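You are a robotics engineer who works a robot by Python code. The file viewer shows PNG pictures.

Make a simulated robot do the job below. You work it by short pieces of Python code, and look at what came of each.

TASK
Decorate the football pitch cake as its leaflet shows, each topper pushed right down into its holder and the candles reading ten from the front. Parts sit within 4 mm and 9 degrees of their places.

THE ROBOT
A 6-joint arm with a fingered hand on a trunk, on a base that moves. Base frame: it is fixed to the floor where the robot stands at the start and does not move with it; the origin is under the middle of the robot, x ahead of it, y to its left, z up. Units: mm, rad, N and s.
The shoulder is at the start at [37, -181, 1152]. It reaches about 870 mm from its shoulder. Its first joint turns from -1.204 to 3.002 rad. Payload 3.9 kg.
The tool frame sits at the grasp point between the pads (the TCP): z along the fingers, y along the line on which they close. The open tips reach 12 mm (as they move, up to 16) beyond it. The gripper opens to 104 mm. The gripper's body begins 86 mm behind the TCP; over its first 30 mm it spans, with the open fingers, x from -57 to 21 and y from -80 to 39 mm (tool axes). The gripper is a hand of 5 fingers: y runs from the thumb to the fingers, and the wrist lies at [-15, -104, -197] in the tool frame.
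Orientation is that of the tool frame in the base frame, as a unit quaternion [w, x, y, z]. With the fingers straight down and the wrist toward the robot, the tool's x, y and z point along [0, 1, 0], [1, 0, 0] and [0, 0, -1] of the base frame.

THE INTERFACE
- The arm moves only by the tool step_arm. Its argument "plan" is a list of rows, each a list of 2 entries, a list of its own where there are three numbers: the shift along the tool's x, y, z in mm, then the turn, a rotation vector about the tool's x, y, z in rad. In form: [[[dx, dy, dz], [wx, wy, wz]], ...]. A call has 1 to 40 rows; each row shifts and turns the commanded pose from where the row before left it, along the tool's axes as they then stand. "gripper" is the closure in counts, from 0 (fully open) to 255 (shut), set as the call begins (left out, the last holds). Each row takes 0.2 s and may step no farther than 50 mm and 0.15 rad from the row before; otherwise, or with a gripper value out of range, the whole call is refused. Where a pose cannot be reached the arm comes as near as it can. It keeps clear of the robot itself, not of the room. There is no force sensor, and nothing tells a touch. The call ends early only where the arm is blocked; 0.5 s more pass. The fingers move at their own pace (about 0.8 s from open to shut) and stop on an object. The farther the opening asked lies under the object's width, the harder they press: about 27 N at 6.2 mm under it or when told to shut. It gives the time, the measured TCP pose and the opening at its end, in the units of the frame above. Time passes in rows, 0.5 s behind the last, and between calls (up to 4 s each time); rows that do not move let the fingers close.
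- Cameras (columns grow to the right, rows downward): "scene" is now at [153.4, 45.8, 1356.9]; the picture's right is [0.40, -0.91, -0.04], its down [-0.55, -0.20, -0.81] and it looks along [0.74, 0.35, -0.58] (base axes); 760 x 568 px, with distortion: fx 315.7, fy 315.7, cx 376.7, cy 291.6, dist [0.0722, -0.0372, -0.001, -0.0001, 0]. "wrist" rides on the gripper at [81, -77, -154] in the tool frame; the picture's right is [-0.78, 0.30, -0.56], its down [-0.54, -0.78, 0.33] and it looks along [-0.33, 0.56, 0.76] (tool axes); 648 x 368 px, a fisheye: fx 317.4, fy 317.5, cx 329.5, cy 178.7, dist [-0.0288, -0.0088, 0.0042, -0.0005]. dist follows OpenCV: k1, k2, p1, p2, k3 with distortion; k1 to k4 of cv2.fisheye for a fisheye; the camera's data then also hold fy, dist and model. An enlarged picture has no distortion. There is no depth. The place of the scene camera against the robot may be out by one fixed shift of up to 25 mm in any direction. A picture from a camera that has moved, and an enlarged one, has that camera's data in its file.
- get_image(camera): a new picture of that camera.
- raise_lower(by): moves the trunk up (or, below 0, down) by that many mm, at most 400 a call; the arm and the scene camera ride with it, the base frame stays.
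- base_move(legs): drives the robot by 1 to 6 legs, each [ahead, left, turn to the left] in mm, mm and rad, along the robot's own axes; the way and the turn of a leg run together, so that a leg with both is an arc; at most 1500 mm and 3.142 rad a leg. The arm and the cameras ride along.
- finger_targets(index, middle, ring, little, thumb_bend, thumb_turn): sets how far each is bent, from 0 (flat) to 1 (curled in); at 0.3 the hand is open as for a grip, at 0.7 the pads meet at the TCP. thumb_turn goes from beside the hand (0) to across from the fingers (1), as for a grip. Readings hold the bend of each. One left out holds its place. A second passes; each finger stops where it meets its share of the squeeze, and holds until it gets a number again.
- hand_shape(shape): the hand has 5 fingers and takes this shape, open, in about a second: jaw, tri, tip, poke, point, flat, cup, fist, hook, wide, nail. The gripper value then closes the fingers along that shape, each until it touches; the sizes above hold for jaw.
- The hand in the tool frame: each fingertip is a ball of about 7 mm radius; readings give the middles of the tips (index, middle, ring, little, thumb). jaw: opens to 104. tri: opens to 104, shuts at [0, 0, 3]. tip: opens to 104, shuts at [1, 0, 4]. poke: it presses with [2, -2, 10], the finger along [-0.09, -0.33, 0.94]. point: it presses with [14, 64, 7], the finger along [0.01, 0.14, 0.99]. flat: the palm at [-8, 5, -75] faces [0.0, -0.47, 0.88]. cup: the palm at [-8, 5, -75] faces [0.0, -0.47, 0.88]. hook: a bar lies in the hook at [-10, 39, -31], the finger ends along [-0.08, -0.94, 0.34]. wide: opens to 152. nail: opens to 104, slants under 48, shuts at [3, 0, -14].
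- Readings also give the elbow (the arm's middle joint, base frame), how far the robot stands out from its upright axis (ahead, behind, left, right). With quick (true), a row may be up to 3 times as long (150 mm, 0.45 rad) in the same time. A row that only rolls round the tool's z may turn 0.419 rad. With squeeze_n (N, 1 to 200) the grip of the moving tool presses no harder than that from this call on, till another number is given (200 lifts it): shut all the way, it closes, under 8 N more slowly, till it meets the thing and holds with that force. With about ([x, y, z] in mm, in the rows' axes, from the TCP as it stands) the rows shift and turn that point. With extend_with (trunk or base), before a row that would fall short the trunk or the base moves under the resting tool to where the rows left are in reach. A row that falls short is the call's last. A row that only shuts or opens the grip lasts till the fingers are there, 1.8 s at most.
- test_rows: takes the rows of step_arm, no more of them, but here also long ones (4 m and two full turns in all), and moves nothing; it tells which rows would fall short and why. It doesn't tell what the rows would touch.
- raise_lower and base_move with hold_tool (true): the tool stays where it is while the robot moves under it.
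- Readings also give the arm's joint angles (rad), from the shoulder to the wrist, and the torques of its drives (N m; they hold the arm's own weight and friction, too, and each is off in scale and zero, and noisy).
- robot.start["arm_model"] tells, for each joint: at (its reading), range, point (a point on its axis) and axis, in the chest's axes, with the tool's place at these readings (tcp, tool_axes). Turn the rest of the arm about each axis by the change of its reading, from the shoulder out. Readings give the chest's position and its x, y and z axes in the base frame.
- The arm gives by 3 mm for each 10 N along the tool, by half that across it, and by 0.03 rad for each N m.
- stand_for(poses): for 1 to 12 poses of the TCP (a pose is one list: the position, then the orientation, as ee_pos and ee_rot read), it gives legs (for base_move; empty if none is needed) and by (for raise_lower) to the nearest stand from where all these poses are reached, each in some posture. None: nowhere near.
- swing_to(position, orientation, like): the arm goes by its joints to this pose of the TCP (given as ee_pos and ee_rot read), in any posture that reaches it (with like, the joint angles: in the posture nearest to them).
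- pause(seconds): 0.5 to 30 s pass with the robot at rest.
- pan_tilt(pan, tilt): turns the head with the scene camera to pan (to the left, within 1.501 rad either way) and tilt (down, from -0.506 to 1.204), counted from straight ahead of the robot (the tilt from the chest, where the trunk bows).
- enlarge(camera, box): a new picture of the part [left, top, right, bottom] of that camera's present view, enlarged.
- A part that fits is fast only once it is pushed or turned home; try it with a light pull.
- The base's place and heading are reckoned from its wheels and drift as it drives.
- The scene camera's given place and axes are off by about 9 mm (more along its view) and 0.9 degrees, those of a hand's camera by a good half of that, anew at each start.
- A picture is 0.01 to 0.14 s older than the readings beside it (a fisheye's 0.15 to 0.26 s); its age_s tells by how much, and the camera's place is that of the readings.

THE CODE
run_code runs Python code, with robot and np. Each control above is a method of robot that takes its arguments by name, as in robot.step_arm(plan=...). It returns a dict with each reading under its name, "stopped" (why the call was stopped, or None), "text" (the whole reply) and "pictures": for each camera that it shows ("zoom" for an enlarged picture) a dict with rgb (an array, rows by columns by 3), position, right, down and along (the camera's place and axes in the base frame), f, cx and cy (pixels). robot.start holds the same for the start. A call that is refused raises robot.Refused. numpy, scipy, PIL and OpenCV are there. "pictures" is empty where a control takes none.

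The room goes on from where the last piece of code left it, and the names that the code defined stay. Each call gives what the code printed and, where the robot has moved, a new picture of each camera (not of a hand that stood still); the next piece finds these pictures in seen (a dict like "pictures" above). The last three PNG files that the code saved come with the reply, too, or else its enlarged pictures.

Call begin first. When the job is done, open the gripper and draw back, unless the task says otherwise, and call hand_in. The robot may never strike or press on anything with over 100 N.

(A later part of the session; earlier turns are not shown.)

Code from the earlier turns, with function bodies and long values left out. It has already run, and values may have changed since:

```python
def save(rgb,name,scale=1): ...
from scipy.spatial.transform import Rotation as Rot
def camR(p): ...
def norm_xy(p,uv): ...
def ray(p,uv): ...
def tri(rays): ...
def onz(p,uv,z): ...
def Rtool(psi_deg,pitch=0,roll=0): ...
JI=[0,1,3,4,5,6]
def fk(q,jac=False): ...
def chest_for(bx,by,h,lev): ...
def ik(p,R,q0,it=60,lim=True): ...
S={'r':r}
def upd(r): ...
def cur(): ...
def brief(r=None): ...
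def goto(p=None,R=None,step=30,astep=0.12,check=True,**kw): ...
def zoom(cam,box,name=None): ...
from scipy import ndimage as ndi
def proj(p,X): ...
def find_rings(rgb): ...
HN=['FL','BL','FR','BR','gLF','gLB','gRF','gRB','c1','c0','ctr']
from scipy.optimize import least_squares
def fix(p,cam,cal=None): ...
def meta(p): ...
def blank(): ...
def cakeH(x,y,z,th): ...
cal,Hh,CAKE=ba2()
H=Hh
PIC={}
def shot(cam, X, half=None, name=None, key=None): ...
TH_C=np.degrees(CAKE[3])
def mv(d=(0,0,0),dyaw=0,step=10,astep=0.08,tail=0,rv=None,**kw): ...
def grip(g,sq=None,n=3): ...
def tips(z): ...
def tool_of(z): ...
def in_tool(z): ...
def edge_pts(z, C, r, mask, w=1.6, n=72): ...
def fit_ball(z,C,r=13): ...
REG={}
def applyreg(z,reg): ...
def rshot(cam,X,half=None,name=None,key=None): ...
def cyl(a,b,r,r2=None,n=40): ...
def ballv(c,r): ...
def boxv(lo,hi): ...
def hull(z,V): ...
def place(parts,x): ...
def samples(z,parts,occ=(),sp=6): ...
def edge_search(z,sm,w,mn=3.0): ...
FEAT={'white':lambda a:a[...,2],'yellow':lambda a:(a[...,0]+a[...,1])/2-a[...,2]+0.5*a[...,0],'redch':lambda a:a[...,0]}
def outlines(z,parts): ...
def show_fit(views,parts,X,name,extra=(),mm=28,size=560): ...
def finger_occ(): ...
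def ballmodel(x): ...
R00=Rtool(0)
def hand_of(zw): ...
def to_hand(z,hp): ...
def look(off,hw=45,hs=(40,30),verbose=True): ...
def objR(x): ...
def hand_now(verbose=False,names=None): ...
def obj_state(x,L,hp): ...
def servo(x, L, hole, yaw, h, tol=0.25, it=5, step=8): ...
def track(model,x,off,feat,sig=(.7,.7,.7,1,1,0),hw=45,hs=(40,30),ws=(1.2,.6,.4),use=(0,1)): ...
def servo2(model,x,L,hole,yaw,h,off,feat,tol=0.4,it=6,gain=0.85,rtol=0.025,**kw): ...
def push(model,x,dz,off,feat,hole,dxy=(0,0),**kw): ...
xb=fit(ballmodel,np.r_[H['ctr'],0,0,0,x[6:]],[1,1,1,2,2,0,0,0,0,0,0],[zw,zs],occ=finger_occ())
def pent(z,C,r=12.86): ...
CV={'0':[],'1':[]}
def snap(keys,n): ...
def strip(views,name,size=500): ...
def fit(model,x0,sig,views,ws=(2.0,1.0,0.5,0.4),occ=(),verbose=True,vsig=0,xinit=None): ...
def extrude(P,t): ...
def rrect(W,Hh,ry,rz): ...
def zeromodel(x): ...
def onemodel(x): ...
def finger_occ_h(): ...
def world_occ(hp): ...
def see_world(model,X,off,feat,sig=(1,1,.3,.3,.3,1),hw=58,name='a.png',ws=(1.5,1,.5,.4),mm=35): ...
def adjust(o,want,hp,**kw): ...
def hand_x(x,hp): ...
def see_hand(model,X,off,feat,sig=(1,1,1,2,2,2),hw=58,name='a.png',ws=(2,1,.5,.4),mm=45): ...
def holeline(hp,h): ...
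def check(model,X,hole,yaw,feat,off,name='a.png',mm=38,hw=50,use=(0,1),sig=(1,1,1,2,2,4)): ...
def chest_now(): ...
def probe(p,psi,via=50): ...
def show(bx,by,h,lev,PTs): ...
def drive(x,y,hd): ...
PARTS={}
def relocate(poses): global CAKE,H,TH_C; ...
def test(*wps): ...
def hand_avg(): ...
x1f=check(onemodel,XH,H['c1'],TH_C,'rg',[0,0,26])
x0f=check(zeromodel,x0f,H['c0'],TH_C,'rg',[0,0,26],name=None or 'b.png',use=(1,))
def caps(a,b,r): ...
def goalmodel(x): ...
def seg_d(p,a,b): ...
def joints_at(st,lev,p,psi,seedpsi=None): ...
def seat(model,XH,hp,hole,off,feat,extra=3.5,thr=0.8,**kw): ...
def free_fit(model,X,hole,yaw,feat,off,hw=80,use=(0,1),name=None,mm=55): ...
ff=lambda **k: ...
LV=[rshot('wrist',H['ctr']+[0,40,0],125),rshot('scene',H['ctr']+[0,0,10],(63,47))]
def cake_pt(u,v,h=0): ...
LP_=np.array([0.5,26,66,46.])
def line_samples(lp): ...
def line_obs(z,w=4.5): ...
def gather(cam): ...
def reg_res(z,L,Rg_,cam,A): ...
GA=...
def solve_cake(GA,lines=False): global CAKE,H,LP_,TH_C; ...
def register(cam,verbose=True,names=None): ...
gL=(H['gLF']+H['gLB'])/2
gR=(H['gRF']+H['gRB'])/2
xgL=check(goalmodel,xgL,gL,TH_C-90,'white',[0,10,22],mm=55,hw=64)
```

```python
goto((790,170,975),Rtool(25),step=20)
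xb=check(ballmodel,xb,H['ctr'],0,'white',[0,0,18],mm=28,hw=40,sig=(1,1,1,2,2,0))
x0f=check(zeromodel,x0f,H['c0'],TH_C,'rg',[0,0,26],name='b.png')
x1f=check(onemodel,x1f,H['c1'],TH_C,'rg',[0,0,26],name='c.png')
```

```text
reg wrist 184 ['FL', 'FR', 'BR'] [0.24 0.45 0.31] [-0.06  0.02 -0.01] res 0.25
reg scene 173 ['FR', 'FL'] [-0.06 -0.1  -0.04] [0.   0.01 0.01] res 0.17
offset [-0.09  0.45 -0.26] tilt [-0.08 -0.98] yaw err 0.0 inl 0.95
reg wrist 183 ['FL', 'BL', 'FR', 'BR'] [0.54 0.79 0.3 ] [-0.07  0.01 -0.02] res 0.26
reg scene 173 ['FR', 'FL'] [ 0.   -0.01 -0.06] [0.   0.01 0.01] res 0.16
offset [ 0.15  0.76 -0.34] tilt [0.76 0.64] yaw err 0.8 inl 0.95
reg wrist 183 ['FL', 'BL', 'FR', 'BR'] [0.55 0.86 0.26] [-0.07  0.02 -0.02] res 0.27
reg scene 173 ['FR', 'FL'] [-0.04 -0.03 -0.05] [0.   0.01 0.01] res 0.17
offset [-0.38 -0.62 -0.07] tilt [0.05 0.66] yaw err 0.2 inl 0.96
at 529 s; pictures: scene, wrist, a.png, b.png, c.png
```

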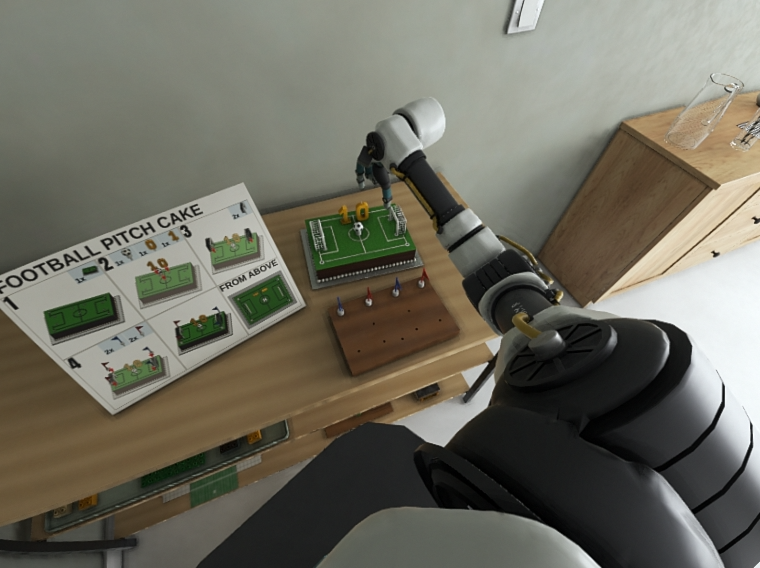

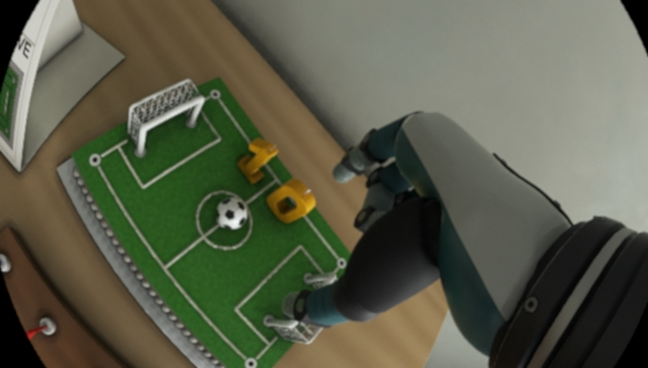

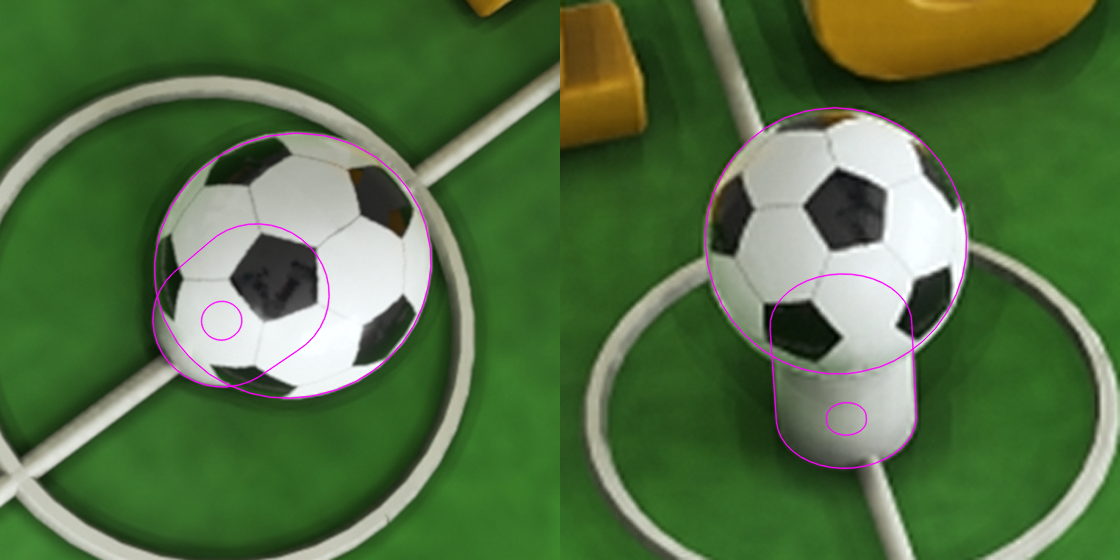

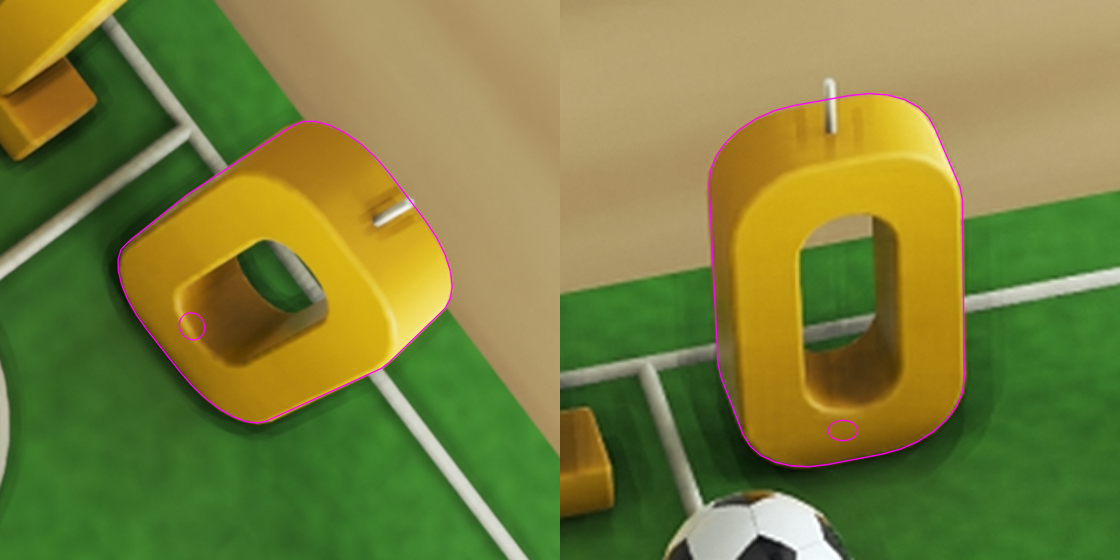

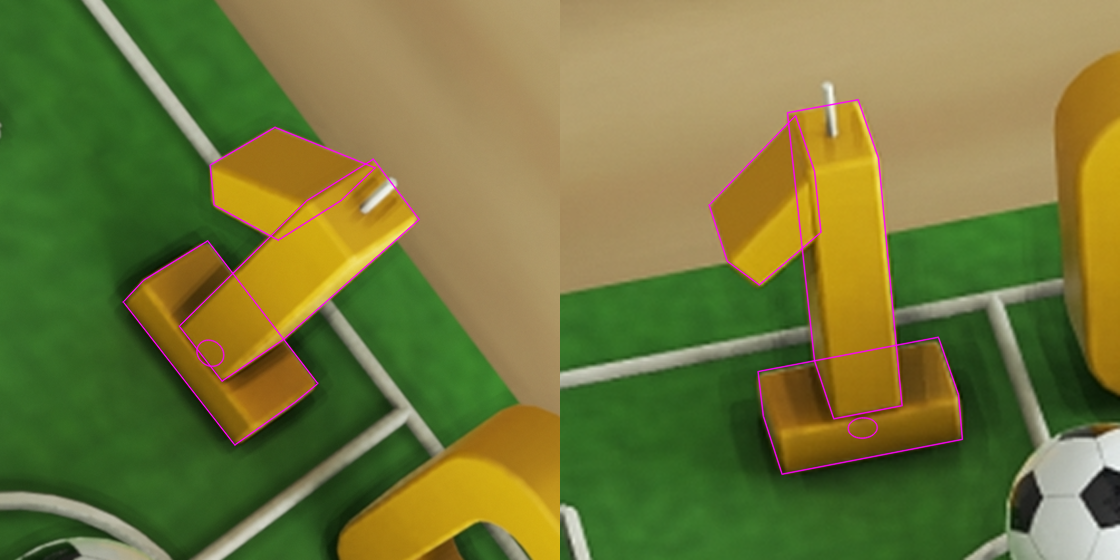

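```python
goto((720,200,985),Rtool(60),step=20)
r=upd(robot.hand_shape(shape='tri'));grip(205,n=5);upd(robot.pause(seconds=1));print(S['r']['fingertips'])
p,R=cur()
zw=shot('wrist',p+R@[-15,5,-35],70);hp=hand_of(zw);HW=to_hand(zw,hp)
zs=shot('scene',p+R@[-10,0,-35],(44,33));HS1=to_hand(zs,hp)
goto((700,250,985),Rtool(125),step=20);upd(robot.pause(seconds=0.7));p,R=cur()
hp=hand_of(fix(meta(robot.get_image(camera='wrist')['pictures']['wrist']),'wrist'));zs=shot('scene',p+R@[-10,0,-35],(44,33));HS2=to_hand(zs,hp)
save(HW['rgb'],'a.png');save(HS1['rgb'],'b.png');save(HS2['rgb'],'c.png')
```

```text
grip 21.4 [[8.7, 16.6, 3.8], [-8.8, 18.2, 4.1], [-24.8, -7.5, -54.0], [-36.4, -9.6, -61.2], [-0.1, -17.8, 2.7]] None
[[8.7, 16.6, 3.8], [-8.8, 18.2, 4.1], [-24.8, -7.5, -54.0], [-36.4, -9.6, -61.2], [-0.1, -17.8, 2.7]]
Traceback (most recent call last):
  File "code105", line 6, in <module>
    goto((700,250,985),Rtool(125),step=20);upd(robot.pause(seconds=0.7));p,R=cur()
    ~~~~^^^^^^^^^^^^^^^^^^^^^^^^^^^^^^^^^^
  File "code16", line 14, in goto
    if not reach_ok(t): raise RuntimeError('test_rows: '+t['text'])
                        ^^^^^^^^^^^^^^^^^^^^^^^^^^^^^^^^^^^^^^^^^^^
RuntimeError: test_rows: would fall short: row 9, 10 (row 9: joint 5 at its end (1 is at the shoulder); short by 5.0 mm and 0.105 rad; the last pose is in reach with the trunk moved by -50.0 mm; with extend_with the robot looks for a place from which the rows are in reach)
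fingertips at the last pose, as now bent (base frame): [[683.0, 259.0, 980.0], [698.0, 270.0, 980.0], [725.0, 259.0, 1039.0], [736.0, 264.0, 1046.0], [711.0, 235.0, 981.0]]
at 534 s; pictures: scene, wrist, 4131_zoom.png, 4133_zoom.png
```

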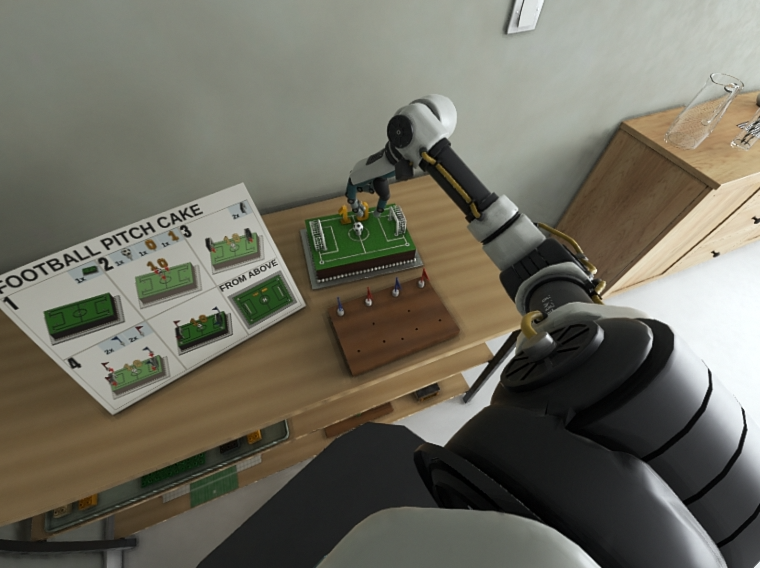

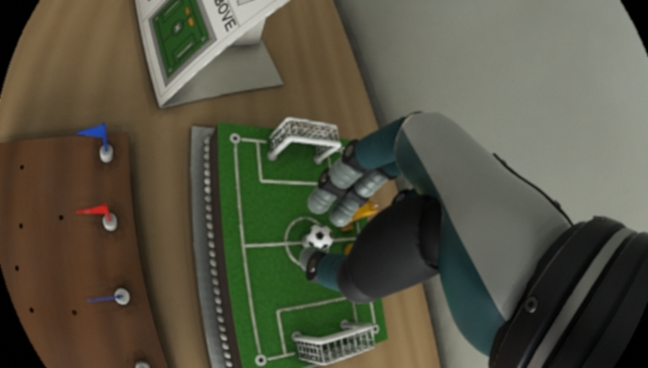

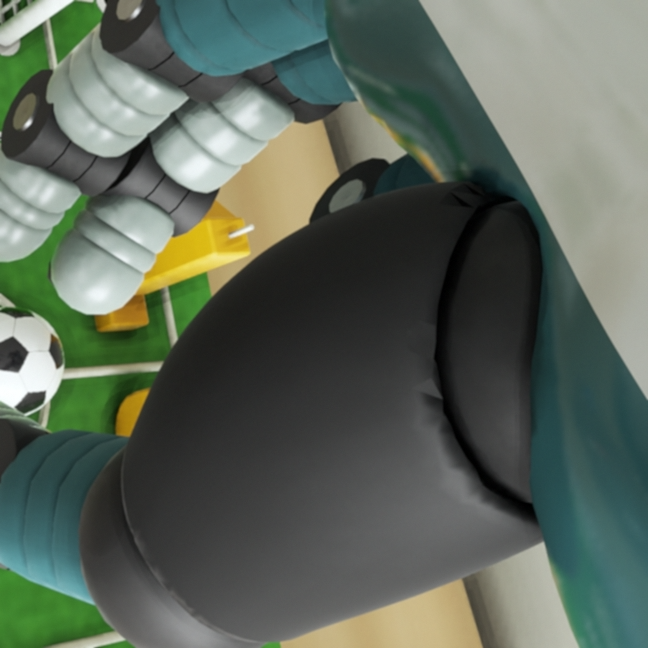

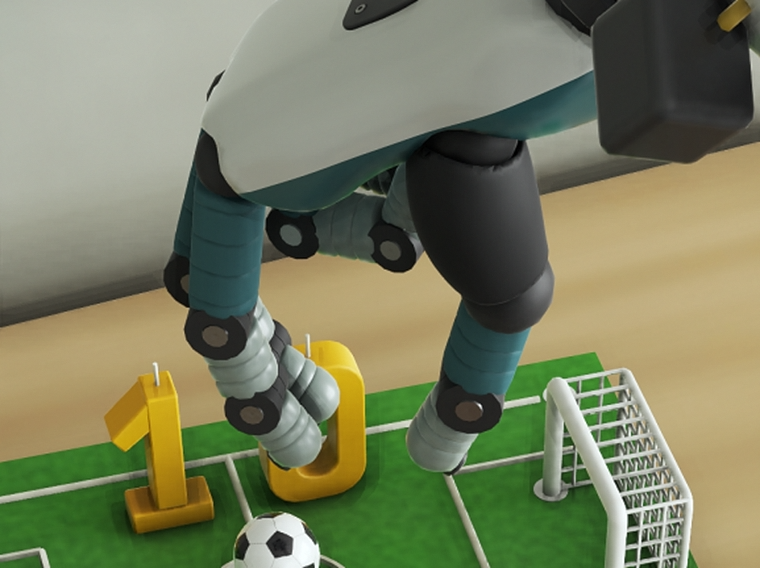

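```python
def on_toolx(z,uv,xt):
    o,d=ray(z,uv);o=R00.T@o;d=R00.T@d;return o+d*(xt-o[0])/d[0]
X,e=tri([ray(HW,(346,194)),ray(HS1,(291,234))]);print('ring PIP cap',R00.T@X,e)
for n,uv,xt in[('ring PIP',(291,234),-19),('ring DIP',(390,250),-18.5),('mid PIP',(190,285),-2),('idx MCP',(208,165),20)]:print(n,on_toolx(HS1,uv,xt))
def flagmodel(x): # pose6, rb, hb, rp, Hp, z1, z2, zt, Lt, pinlen ; pennant toward +x
    rb,hb,rp,Hp,z1,z2,zt,Lt,pl=x[6:15]
    P=[cyl((0,0,0),(0,0,hb),rb),cyl((0,0,hb),(0,0,Hp),rp,n=16),np.array([[a,s,b] for a,b in((0,z1),(0,z2),(Lt,zt)) for s in(-.6,.6)])]
    if pl>1:P.append(cyl((0,0,0),(0,0,-pl),2,n=24))
    return place(P,x)
fv=[dict(PIC[k]) for k in('w1','w3','w4','s_board')]+[dict(CV['1'][0]),dict(CV['1'][2])]
for z in fv:z['feat']=None
XF=fit(flagmodel,np.r_[584.3,235.4,825,0,0,188.3,6.5,12,1.6,65,42,63,52.5,28,0],[1,1,.5,.5,.5,3,1,1,.3,2,3,2,2,2,0],fv,vsig=0.6,ws=(1.5,1,.6,.4))
show_fit([S['shifted'][i] for i in(0,1,2,5)],flagmodel(XF),XF[:3]+[-8,0,32],'a.png',mm=36,size=440)
```

```text
ring PIP cap [-20.91  24.52 -36.7 ] [0.4954999202666505, 0.4954999202666597]
ring PIP [-19.    24.   -38.78]
ring DIP [-18.5   -1.92 -39.79]
mid PIP [ -2.    45.43 -31.41]
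idx MCP [ 20.    30.05 -84.45]
fit [584.3  235.19 824.87   0.03  -0.   188.55   7.01  12.05   1.7   65.98  41.39  64.93  53.67  28.01   0.  ] sd [0.32 0.21 0.41 0.04 0.11 0.08 0.02 0.11 0.02 0.21 0.19 0.22 0.2  0.12 0.  ] n [67, 40, 76, 47, 171, 96] inl 0.95 [ 0.85  0.12 -0.83  0.45  0.51 -0.17 -0.58  0.11 -0.29 -0.41 -0.57  0.37]
at 534 s; pictures: a.png
```

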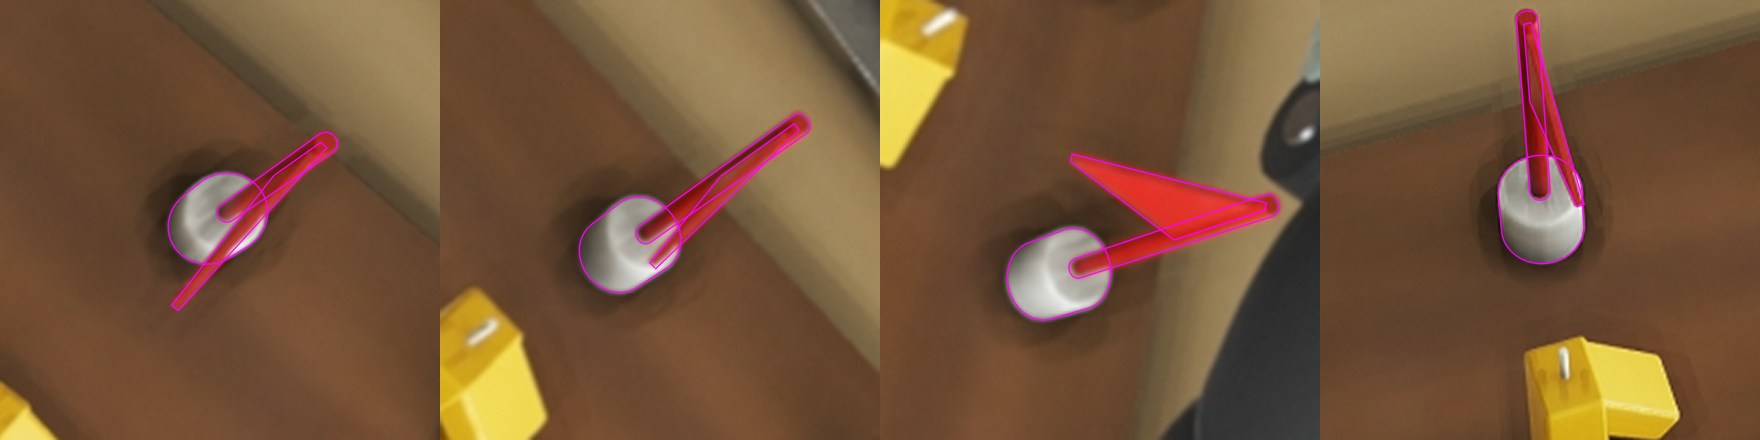

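```python
def hand_spheres(op,squeezed=False):
    y0=10.9+op;y1=14+op;L=[]
    def ch(*n):
        for (a,ra),(b,rb) in zip(n[:-1],n[1:]):
            for t in np.linspace(0,1,7):L.append(np.r_[np.array(a)*(1-t)+np.array(b)*t,ra*(1-t)+rb*t])
    ch(((8.7,y0,3.8),7.3),((9.3,y0+8.5,-9),9),((10.5,y0+17,-33.7),10),((12,30,-84),10))
    ch(((-8.8,y0,4),7.3),((-9.3,y0+13,-8),9),((-10,y0+27,-31.4),10),((-10,36,-84),10))
    d=-5 if squeezed else 0
    ch(((-25,-7.5,-54),7),((-26,-2+d,-39.5),8.5),((-27,24.5+d,-37.5),9.5),((-28,30,-84),9.5))
    ch(((-37,-9,-61),6.5),((-39,-5+d,-48),8),((-42,15+d,-47),9),((-45,22,-86),9))
    ch(((0,-y1,3),7.8),((-1,-y1-11.5,-16),11.5),((-2.5,-y1-18,-45),15),((-5,-35,-90),19))
    L=np.array(L);L[:,1]-=-1.5*0;return L
def goal_pts(s):
    P=[]
    for v in(-30,30):
        for z in np.arange(0,45,2.):
            P.append((s*96,v,z,3));P.append((s*118,v,z,1.5))
            for u in np.arange(98,118,2.):P.append((s*u,v,z,.8))
    for v in np.arange(-30,31,2.):
        P.append((s*96,v,44,3));P.append((s*118,v,44,1.5))
        for u in np.arange(98,118,3.):P.append((s*u,v,44,.8))
    P=np.array(P);return np.c_[cake_pt(P[:,0],P[:,1],0)+np.outer(P[:,2],[0,0,1]),P[:,3]]
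GP=np.r_[goal_pts(-1),goal_pts(1)]
PEN=np.array([(r,0,z) for r in np.arange(0,28.1,2) for z in np.linspace(41.4+r*12.3/28,65-r*11.3/28,6)])
def clear(hole,psi,az):
    R=Rtool(psi);p=hole-R@[0,1.5,13.3];out=[]
    pen=PEN@Rot.from_euler('z',az,degrees=True).as_matrix().T+hole
    g=[];f=[]
    for op,sq in((0,True),(4,False)):
        Sx=hand_spheres(op,sq);W=Sx[:,:3]@R.T+p
        g.append((np.linalg.norm(W[:,None]-GP[None,:,:3],axis=2)-Sx[:,3:]-GP[None,:,3]).min())
        f.append((np.linalg.norm(W[:,None]-pen[None],axis=2)-Sx[:,3:]-.6).min())
    return round(min(g),1),round(min(f),1)
for k,az,pl in[('BL',TH_C-90,range(34,59,4)),('FL',TH_C-90,list(range(40,56,5))+list(range(115,150,5))),('BR',TH_C+90,range(15,50,5)),('FR',TH_C+90,range(-60,-20,5))]:
    print(k,[(s,)+tuple(float(c) for c in clear(H[k],s,az)) for s in pl])
bx,by,h=S['r']['robot x, y, heading'];st_=(bx,by,np.degrees(h));print(st_)
def jat(p,psi,lev,seed=None,st=None):
    C,A=chest_for(*(st or st_),lev);q=np.array([0,0.4,0,1.8,np.clip(np.radians(psi-25)*0.6,-.6,1.1),-1.3,np.clip(-np.radians(psi-35),-1.5,1.6)])
    q,e=ik(A.T@(np.array(p,float)-C),A.T@Rtool(psi),q);return '%s e%.0f s%.0f el%s'%(q[JI],e,np.linalg.svd(fk(q,True)[2],compute_uv=False)[-1],(C+A@fk(q,True)[3][2]).round())
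FP={k:np.r_[PARTS['F_%stop'%k][:2],824.8] for k in('f1','f2','f3','f4')}
for n,p,psi,lev in[('f4',FP['f4'],-37,190),('BL',H['BL'],46,100),('f1',FP['f1'],128,190),('BR',H['BR'],31,100),('f2',FP['f2'],45,190),('FL',H['FL'],128,130),('FL',H['FL'],128,190),('f3',FP['f3'],52,190),('FR',H['FR'],-45,130),('FR',H['FR'],-45,190)]:
    print(n,lev,jat(p+[0,0,13],psi,lev),'|',jat(p+[0,0,85],psi,lev))
```

```text
BL [(34, -2.0, -2.2), (38, 0.1, -0.4), (42, 2.3, 1.4), (46, 4.6, 3.1), (50, 7.0, 4.7), (54, 9.4, 2.9), (58, 11.8, 1.0)]
FL [(40, -0.4, 0.5), (45, -0.7, 2.7), (50, -0.8, 4.7), (55, -0.9, 2.4), (115, 7.5, 0.0), (120, 7.5, 2.5), (125, 7.8, 4.8), (130, 4.8, 6.8), (135, 1.9, 8.7), (140, -0.8, 10.4), (145, -3.2, 11.9)]
BR [(15, -5.1, 12.0), (20, -2.8, 10.8), (25, -0.2, 9.4), (30, 2.7, 7.8), (35, 5.6, 5.7), (40, 8.6, 3.7), (45, 11.6, 1.4)]
FR [(-60, 12.2, 2.5), (-55, 10.0, 4.8), (-50, 7.3, 6.8), (-45, 4.8, 8.7), (-40, 2.6, 10.4), (-35, 0.7, 11.9), (-30, -0.5, 13.1), (-25, -0.8, 14.2)]
(88.8, 351.3, np.float64(26.92901637114869))
f4 190 [-0.22  0.46  1.72 -0.17 -1.27  1.31] e0 s93 el[ 220.   47. 1052.] | [-0.25  0.61  1.95 -0.04 -1.48  1.34] e0 s65 el[ 237.    9. 1077.]
BL 100 [ 0.97  0.31  0.68  0.55 -1.11 -0.65] e0 s38 el[ 481.  233. 1095.] | [ 0.97  0.33  0.9   0.53 -1.31 -0.54] e0 s57 el[ 483.  226. 1097.]
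f1 190 [ 0.32  0.31  1.38  0.95 -1.83 -1.69] e0 s85 el[ 345.  161. 1058.] | [ 0.32  0.38  1.61  1.08 -1.96 -1.49] e0 s87 el[ 353.  140. 1065.]
BR 100 [ 0.88  0.66  0.65  0.8  -1.08 -0.67] e0 s28 el[ 477.  117. 1105.] | [ 0.85  0.71  0.9   0.79 -1.26 -0.52] e0 s45 el[ 472.   98. 1107.]
f2 190 [-0.21  0.5   1.86  0.62 -0.98 -0.22] e0 s82 el[ 229.   40. 1057.] | [-0.24  0.66  2.06  0.66 -1.07 -0.02] e0 s67 el[ 248.   -2. 1087.]
FL 130 [ 0.96  0.3   0.62  0.77 -1.84 -1.91] e0 s24 el[ 479.  235. 1126.] | [ 0.92  0.33  0.94  0.88 -2.01 -1.71] e10 s48 el[ 474.  221. 1116.]
FL 190 [ 1.14  0.26  0.05  0.66 -1.54 -2.18] e25 s21 el[ 495.  257. 1242.] | [ 0.97  0.29  0.6   0.77 -1.85 -1.91] e0 s22 el[ 478.  236. 1194.]
f3 190 [-0.3   0.78  1.78  0.99 -0.81 -0.39] e0 s66 el[ 256.  -31. 1115.] | [-0.44  1.09  1.98  1.03 -0.7  -0.1 ] e0 s46 el[ 284.  -84. 1196.]
FR 130 [ 0.2   0.51  1.55 -0.1  -1.51  1.21] e0 s89 el[ 337.   90. 1008.] | [ 0.25  0.59  1.7  -0.01 -1.7   1.18] e0 s73 el[ 357.   74. 1027.]
FR 190 [ 0.2   0.44  1.35 -0.18 -1.33  1.24] e0 s98 el[ 328.  110. 1059.] | [ 0.21  0.51  1.55 -0.09 -1.53  1.2 ] e0 s88 el[ 339.   90. 1072.]
at 534 s; pictures: none, as the robot has not moved
```

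```python
for hd in(32,35):
    print('heading',hd)
    for n,p,psi,lev in[('f4',FP['f4'],-33,190),('BL',H['BL'],50,100),('f1',FP['f1'],132,190),('BR',H['BR'],35,100),('f2',FP['f2'],42,190),('FL',H['FL'],125,100),('f3',FP['f3'],46,190),('FR',H['FR'],-51,190)]:
        print(' ',n,lev,jat(p+[0,0,13],psi,lev,st=(89,351,hd)),'|',jat(p+[0,0,85],psi,lev,st=(89,351,hd)))
```

```text
heading 32
  f4 190 [-0.39  0.61  1.79 -0.08 -1.22  1.45] e0 s82 el[ 237.    2. 1086.] | [-0.51  0.89  2.03  0.1  -1.36  1.63] e0 s40 el[ 271.  -54. 1151.]
  BL 100 [ 0.87  0.43  0.82  0.67 -1.18 -0.66] e0 s47 el[ 486.  220. 1078.] | [ 0.89  0.46  1.01  0.65 -1.35 -0.55] e0 s61 el[ 491.  212. 1085.]
  f1 190 [ 0.24  0.43  1.44  1.06 -1.81 -1.68] e0 s83 el[ 357.  141. 1062.] | [ 0.23  0.53  1.66  1.22 -1.89 -1.48] e0 s81 el[ 368.  113. 1076.]
  BR 100 [ 0.73  0.79  0.75  0.96 -1.1  -0.68] e0 s32 el[ 478.  101. 1098.] | [ 0.71  0.87  0.97  0.97 -1.24 -0.53] e0 s43 el[ 473.   77. 1108.]
  f2 190 [-0.36  0.61  1.9   0.56 -0.85  0.02] e0 s78 el[ 244.    7. 1083.] | [-0.45  0.87  2.1   0.58 -0.87  0.29] e0 s53 el[ 277.  -45. 1141.]
  FL 100 [ 0.76  0.46  1.04  1.01 -1.94 -1.64] e0 s53 el[ 471.  202. 1056.] | [ 0.8   0.5   1.21  1.12 -2.01 -1.47] e18 s63 el[ 480.  191. 1069.]
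  f3 190 [-0.51  0.91  1.84  0.84 -0.59 -0.04] e0 s54 el[ 276.  -56. 1156.] | [-0.83  1.48  1.65 -1.17  0.15  2.46] e5 s3 el[ 372.  -77. 1304.]
  FR 190 [ 0.11  0.54  1.4  -0.1  -1.41  1.43] e0 s91 el[ 340.   92. 1068.] | [ 0.1   0.65  1.6   0.01 -1.61  1.41] e0 s75 el[ 352.   64. 1088.]
heading 35
  f4 190 [-0.49  0.7   1.81 -0.05 -1.2   1.58] e0 s74 el[ 253.  -17. 1109.] | [-0.76  1.17  2.06  0.18 -1.26  1.97] e0 s14 el[ 326.  -78. 1232.]
  BL 100 [ 0.79  0.51  0.91  0.72 -1.19 -0.61] e0 s53 el[ 486.  210. 1067.] | [ 0.81  0.55  1.08  0.71 -1.36 -0.5 ] e0 s64 el[ 493.  201. 1078.]
  f1 190 [ 0.17  0.51  1.49  1.15 -1.75 -1.64] e0 s82 el[ 364.  124. 1067.] | [ 0.16  0.63  1.71  1.31 -1.81 -1.44] e0 s77 el[ 377.   91. 1088.]
  BR 100 [ 0.61  0.88  0.84  1.06 -1.08 -0.62] e0 s35 el[ 474.   86. 1095.] | [ 0.58  0.97  1.04  1.09 -1.2  -0.47] e0 s41 el[ 471.   60. 1113.]
  f2 190 [-0.45  0.69  1.92  0.54 -0.76  0.15] e0 s76 el[ 260.  -11. 1105.] | [-0.62  1.04  2.11  0.49 -0.69  0.55] e0 s34 el[ 312.  -66. 1195.]
  FL 100 [ 0.69  0.54  1.12  1.1  -1.92 -1.59] e0 s57 el[ 473.  189. 1051.] | [ 0.73  0.6   1.27  1.22 -2.01 -1.42] e8 s63 el[ 484.  176. 1067.]
  f3 190 [-0.64  1.    1.84  0.77 -0.45  0.14] e0 s44 el[ 299.  -66. 1187.] | [-0.91  1.44  1.65 -0.84  0.07  2.13] e23 s1 el[ 383.  -68. 1298.]
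  FR 190 [ 0.02  0.62  1.45 -0.03 -1.42  1.51] e0 s85 el[ 345.   73. 1078.] | [-0.01  0.76  1.66  0.12 -1.61  1.53] e0 s64 el[ 360.   38. 1108.]
at 534 s; pictures: none, as the robot has not moved
```

```python
r=upd(robot.raise_lower(by=60,hold_tool=True));grip(195,n=3)
def flagx(k): x=XF.copy();x[:3]=FP[k];x[3:5]=0;x[5]=188.3;x[14]=0;return x
def finger_occ_h():
    ft=np.array(S['r']['fingertips']);o=[]
    def link(a,ra,b,rb):return np.r_[ballv(R00@a,ra)[::3],ballv(R00@b,rb)[::3]]
    for i in(0,1):
        if ft[i][2]>-20:
            o.append(link(ft[i],7.5,ft[i]+[0.5,8,-13],9.5));o.append(link(ft[i]+[0.5,8,-13],9.5,ft[i]+[1.5,15,-38],11))
    t=ft[4];o.append(link(t,8.2,t+[-1,-11.5,-19],12));o.append(link(t+[-1,-11.5,-19],12,t+[-2.5,-17,-48],15.5));o.append(link(t+[-2.5,-17,-48],16.5,np.array([-5,-35,-90]),21))
    return o
wantF=np.array([1.3,-0.2,-13.3])
def hover_flag(k,psi,via):
    X=flagx(k);Rg=Rtool(psi);pg=X[:3]-Rg@R00.T@wantF
    for p,s in via:goto(p,Rtool(s),step=22,astep=0.1)
    goto(pg+[0,0,90],Rg,step=20,astep=0.1);upd(robot.pause(seconds=0.5));goto(pg+[0,0,70],Rg,step=8);brief()
    return see_world(flagmodel,X,[0,0,30],None,hw=54,mm=42,sig=(1.5,1.5,.3,.3,.3,3),ws=(2.5,1.5,1,.5,.4))
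x,hp,o=hover_flag('f4',-33,[((660,150,960),10)])
```

```text
grip 24.8 [[9.2, 19.6, 4.0], [-8.6, 19.3, 3.7], [-24.8, -7.5, -54.0], [-36.4, -9.6, -61.2], [-0.3, -20.4, 3.0]] None
t 543.4 pos [604.7, 99.5, 907.9] psi -32.9 z [  -0.4   -0.5 -100. ] open 24.8 q [-0.253, 0.618, 0.0, 1.969, -0.026, -1.459, 1.285] stop None
world [604.71  97.29 824.31   0.25   0.11 189.67] inl 0.99 in hand [  1.4   -0.92 -82.55] yaw -137.3 tilt [ 0.27 -0.46]
at 544 s; pictures: scene, wrist, a.png
```

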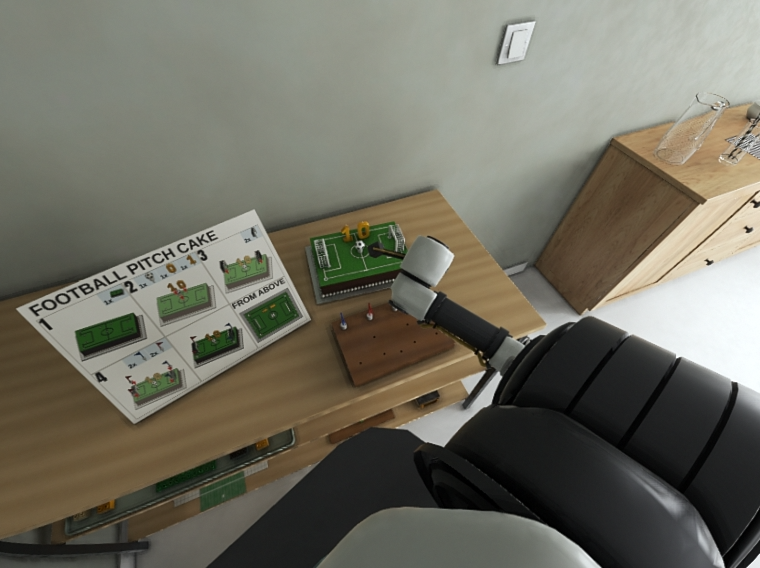

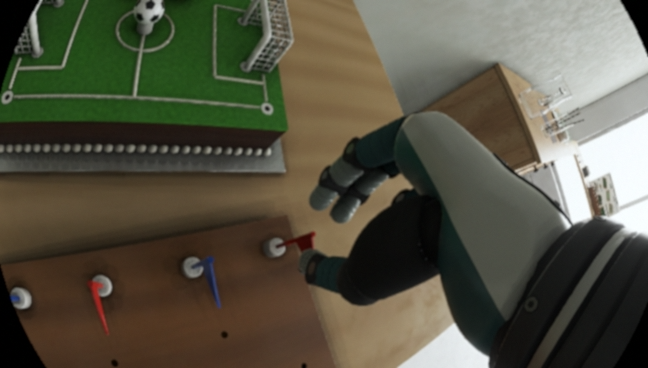

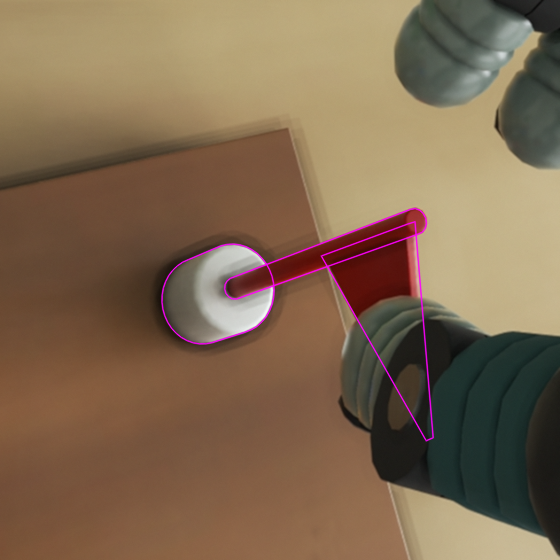

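```python
def descend_flag(k,o,hp):
    X=flagx(k)
    adjust(o,wantF-[0,0,30],hp,step=5,tail=1)
    x,hp,o=see_world(flagmodel,X,[0,0,26],None,hw=54,sig=(1.5,1.5,.3,.3,.3,3),name='a.png',mm=42)
    adjust(o,wantF-[0,0,6],hp,step=4,tail=1)
    x,hp,o=see_world(flagmodel,X,[0,0,20],None,hw=54,sig=(1.5,1.5,.3,.3,.3,3),name=None)
    adjust(o,wantF,hp,step=2,tail=1)
    x,hp,o=see_world(flagmodel,X,[0,0,20],None,hw=54,sig=(1.5,1.5,.3,.3,.3,3),name='b.png',mm=42)
    print('ee',S['r']['ee_pos'],'cam tcp',hp[0],S['r']['fingertips'])
    return x,hp,o
x,hp,o=descend_flag('f4',o,hp)
```

```text
world [604.64  97.67 823.83   0.31   0.12 188.11] inl 0.99 in hand [  1.27  -0.42 -41.12] yaw -138.8 tilt [ 0.3  -0.45]
world [604.61  97.14 824.54   0.75   0.08 189.12] inl 1.00 in hand [  2.18  -1.27 -21.43] yaw -137.9 tilt [ 0.55 -0.74]
world [604.21  97.48 824.36   0.27   0.04 192.26] inl 0.98 in hand [  0.61   1.44 -13.39] yaw -134.7 tilt [ 0.22 -0.45]
ee [603.7, 97.1, 838.3] cam tcp [602.94  96.66 837.75] [[9.2, 19.6, 4.0], [-8.6, 19.3, 3.7], [-24.8, -7.5, -54.0], [-36.4, -9.6, -61.2], [-0.3, -20.4, 3.0]]
at 550 s; pictures: scene, wrist, a.png, b.png
```

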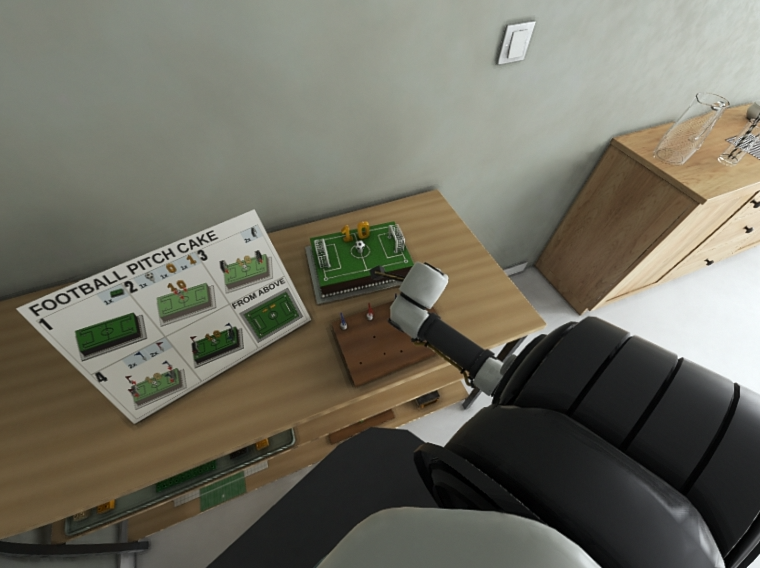

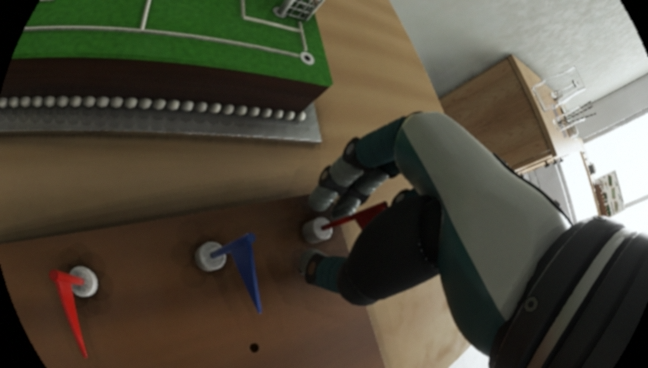

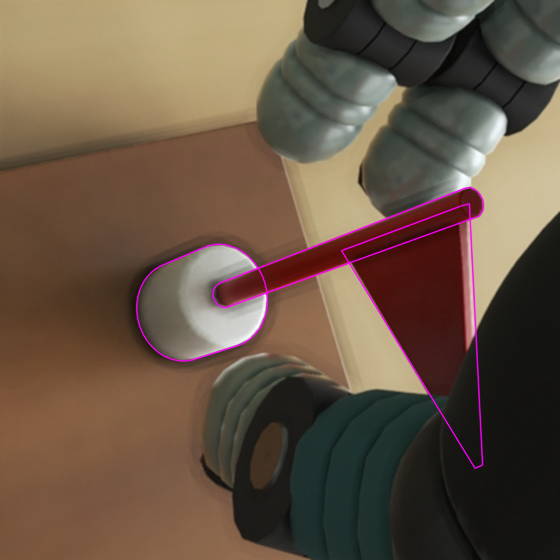

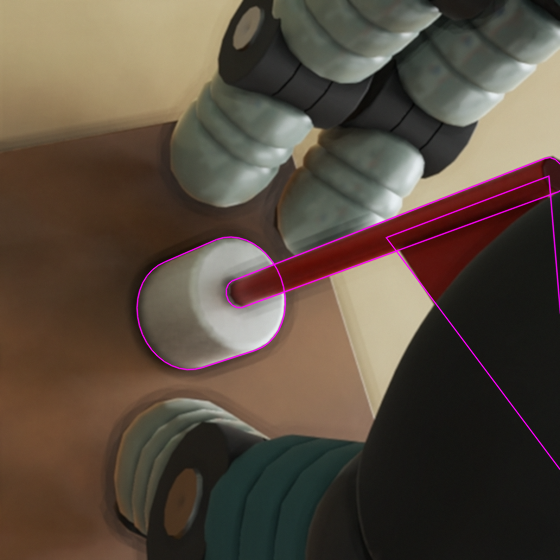

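```python
wantF=np.array([0.9,-0.1,-13.3])
def trim_flag(k,x,o,hp):
    for i in range(3):
        e=o-wantF
        if np.abs(e).max()<0.75:break
        mv(hp[1]@(e*0.65),tail=1)
        x,hp,o=see_world(flagmodel,flagx(k),[0,0,24],None,hw=58,sig=(1.5,1.5,.3,.3,.3,2),name=None)
    return x,hp,o
x,hp,o=trim_flag('f4',x,o,hp)
grip(255,7,n=6)
x,hp,o=see_world(flagmodel,flagx('f4'),[0,0,24],None,hw=58,sig=(1.5,1.5,.5,2,2,4),name='a.png',mm=42,ws=(2.5,1.5,1,.5,.4));print(S['r']['fingertips'],S['r']['opening'])
```

```text
world [604.82  95.84 824.68   0.8    0.17 189.76] inl 1.00 in hand [  0.89   0.07 -13.73] yaw -137.2 tilt [ 0.59 -0.82]
grip 7.4 [[9.0, 8.9, 3.5], [-8.8, 9.9, 3.1], [-24.5, -6.7, -63.7], [-36.7, -6.0, -69.2], [-0.6, -11.1, 3.2]] None
world [604.04  95.85 824.91   1.52   1.06 187.99] inl 1.00 in hand [  0.33  -0.3  -13.39] yaw -138.9 tilt [ 1.72 -0.93]
[[9.0, 8.9, 3.5], [-8.8, 9.9, 3.1], [-25.1, -3.9, -66.4], [-37.2, -6.1, -70.1], [0.2, -10.9, 1.6]] 7.8
at 554 s; pictures: scene, wrist, a.png
```

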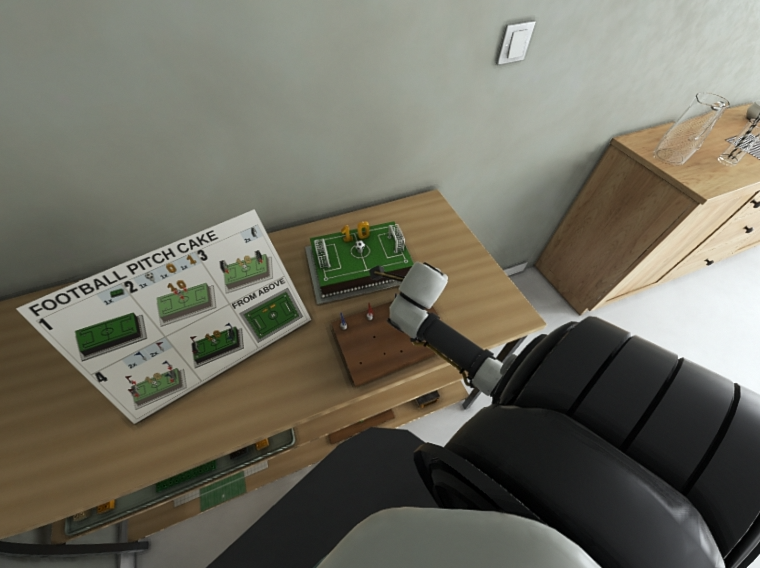

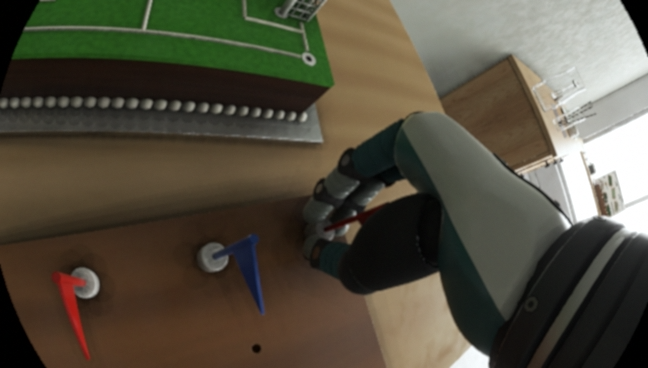

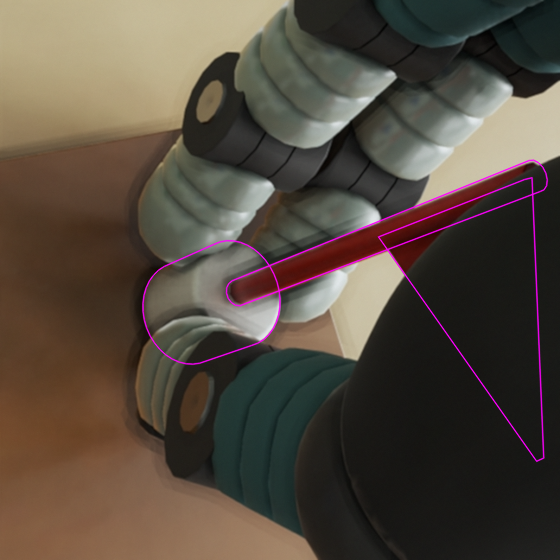

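```python
XH=hand_x(x,hp);XH[14]=17
mv([0,0,24],step=3,tail=1)
OFFF=[0,0,2]
XH=see_hand(flagmodel,XH,OFFF,None,hw=64,mm=48,sig=(1,1,.7,2,2,2))
print(S['r']['fingertips'])
```

```text
hand [   0.85   -0.35  -13.09   -0.7     1.41 -138.52] inl 0.93
[[9.0, 8.9, 3.5], [-8.8, 9.9, 3.1], [-26.2, -5.2, -65.7], [-37.2, -6.1, -70.1], [0.2, -10.9, 1.6]]
at 557 s; pictures: scene, wrist, a.png
```

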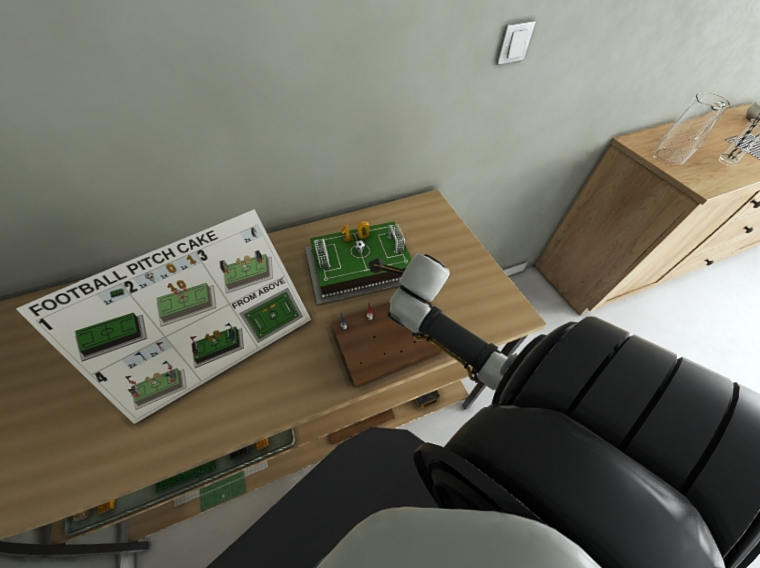

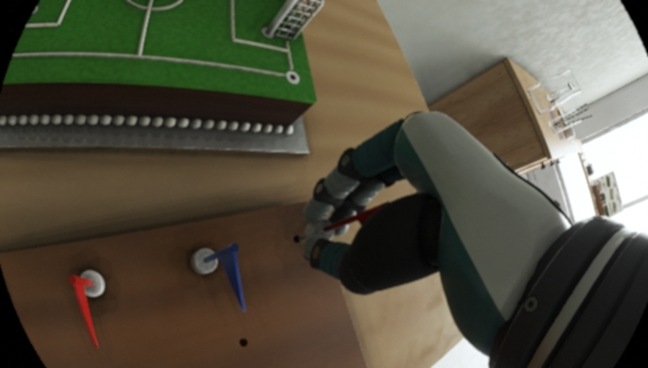

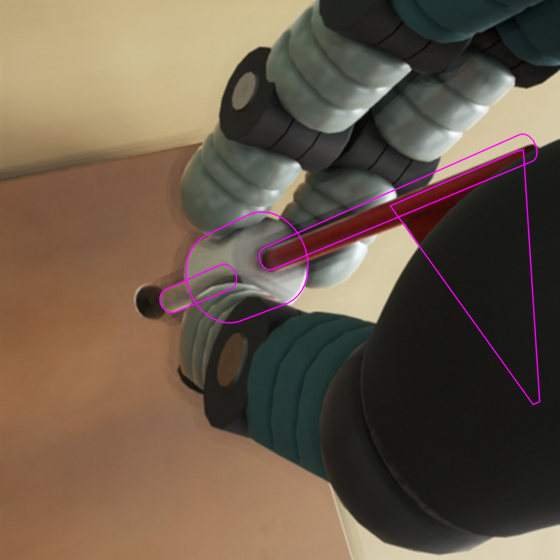

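```python
FEAT['red']=lambda a:120*np.clip((a[...,0]-np.maximum(a[...,1],a[...,2]))/(a[...,0]+25),0.25,0.6)*2.5
FEAT['blue']=lambda a:120*np.clip((a[...,2]-np.maximum(a[...,0],a[...,1]))/(a[...,2]+25),0.0,0.4)*2
def edge_search(z,sm,w,mn=3.0):
    ft=z.get('feat');out=[];t=np.arange(-w-3,w+3.01,0.25);cache=z.setdefault('_c',{})
    for k,i,j,tt,n,P in sm:
        f=z['pf'][min(k,len(z['pf'])-1)] if 'pf' in z else ft
        if f not in cache:
            a=z['rgb'].astype(float);cache[f]=a if f is None else FEAT[f](a)[...,None]
        a=cache[f];tan=np.array([-n[1],n[0]]);s=0
        for o in(-1.5,0,1.5):
            Q=P+o*tan+np.outer(t,n);s=s+np.array([ndi.map_coordinates(a[...,c],[Q[:,1],Q[:,0]],order=1,mode='nearest') for c in range(a.shape[2])])/3
        g=ndi.gaussian_filter1d(s,4,axis=1,order=1)*4
        g=np.sqrt((g**2).sum(0)) if f is None else -g[0]
        gw=g*np.exp(-0.5*(t/(w*1.2))**2);m=int(np.argmax(gw[12:-12]))+12
        while 12<m<len(t)-13 and max(g[m-1],g[m+1])>g[m]: m+=1 if g[m+1]>g[m-1] else -1
        if 12<m<len(t)-13 and g[m]>mn: out.append((k,i,j,tt,n,P+t[m]*n))
    return out
_fit0=fit
def fit(model,x0,sig,views,**kw):
    for z in views:
        if z.get('feat') in('flagred','flagblue'):
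            c=z['feat'][4:];z['pf']=['white',c,c,'white'];z['feat']='white'
        z.setdefault('_c',{})
    return _fit0(model,x0,sig,views,**kw)
XH[:6]=[0.4,-0.3,-13.3,1,1.7,-138.9]
XH=see_hand(flagmodel,XH,OFFF,'flagred',hw=64,mm=48,sig=(1,1,.7,2,2,2),ws=(2.5,1.5,1,.5,.4))
goto((605,97,950),Rtool(-33),step=15);goto((680,170,955),Rtool(20),step=20,astep=0.1);goto((735,255,950),Rtool(90),step=20,astep=0.1)
r=upd(robot.raise_lower(by=-90,hold_tool=True));brief()
goto((745,255,925),Rtool(90),step=10)
KF=dict(hw=64,hs=(44,33),sig=(.7,.7,.7,1.5,1.5,3),ws=(2,1.2,.6,.4))
XH,w,s,hp=track(flagmodel,XH,OFFF,'flagred',**KF);print(XH[:6],S['inl'],S['sd'][:6],REG,S['nreg_wrist'])
show_fit([w,s],flagmodel(XH),[0,0,8],'b.png',mm=45,size=640)
```

```text
hand [   0.81   -0.29  -12.9    -0.66    1.57 -138.21] inl 0.93
t 567.4 pos [735.6, 253.7, 954.2] psi 89.8 z [   0.4   -0.2 -100. ] open 7.9 q [0.705, 0.609, 0.0, 1.372, 1.148, -1.78, -1.004] stop None
[   0.36   -0.15  -12.79   -1.1     1.03 -135.96] 0.9617834394904459 [0.03 0.07 0.13 0.15 0.06 0.38] {'wrist': array([ 0.16,  0.39, -0.2 , -0.  , -0.  ,  0.  ]), 'scene': array([-0.05, -0.02, -0.08,  0.  ,  0.  ,  0.  ])} 98
at 569 s; pictures: scene, wrist, a.png, b.png
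```

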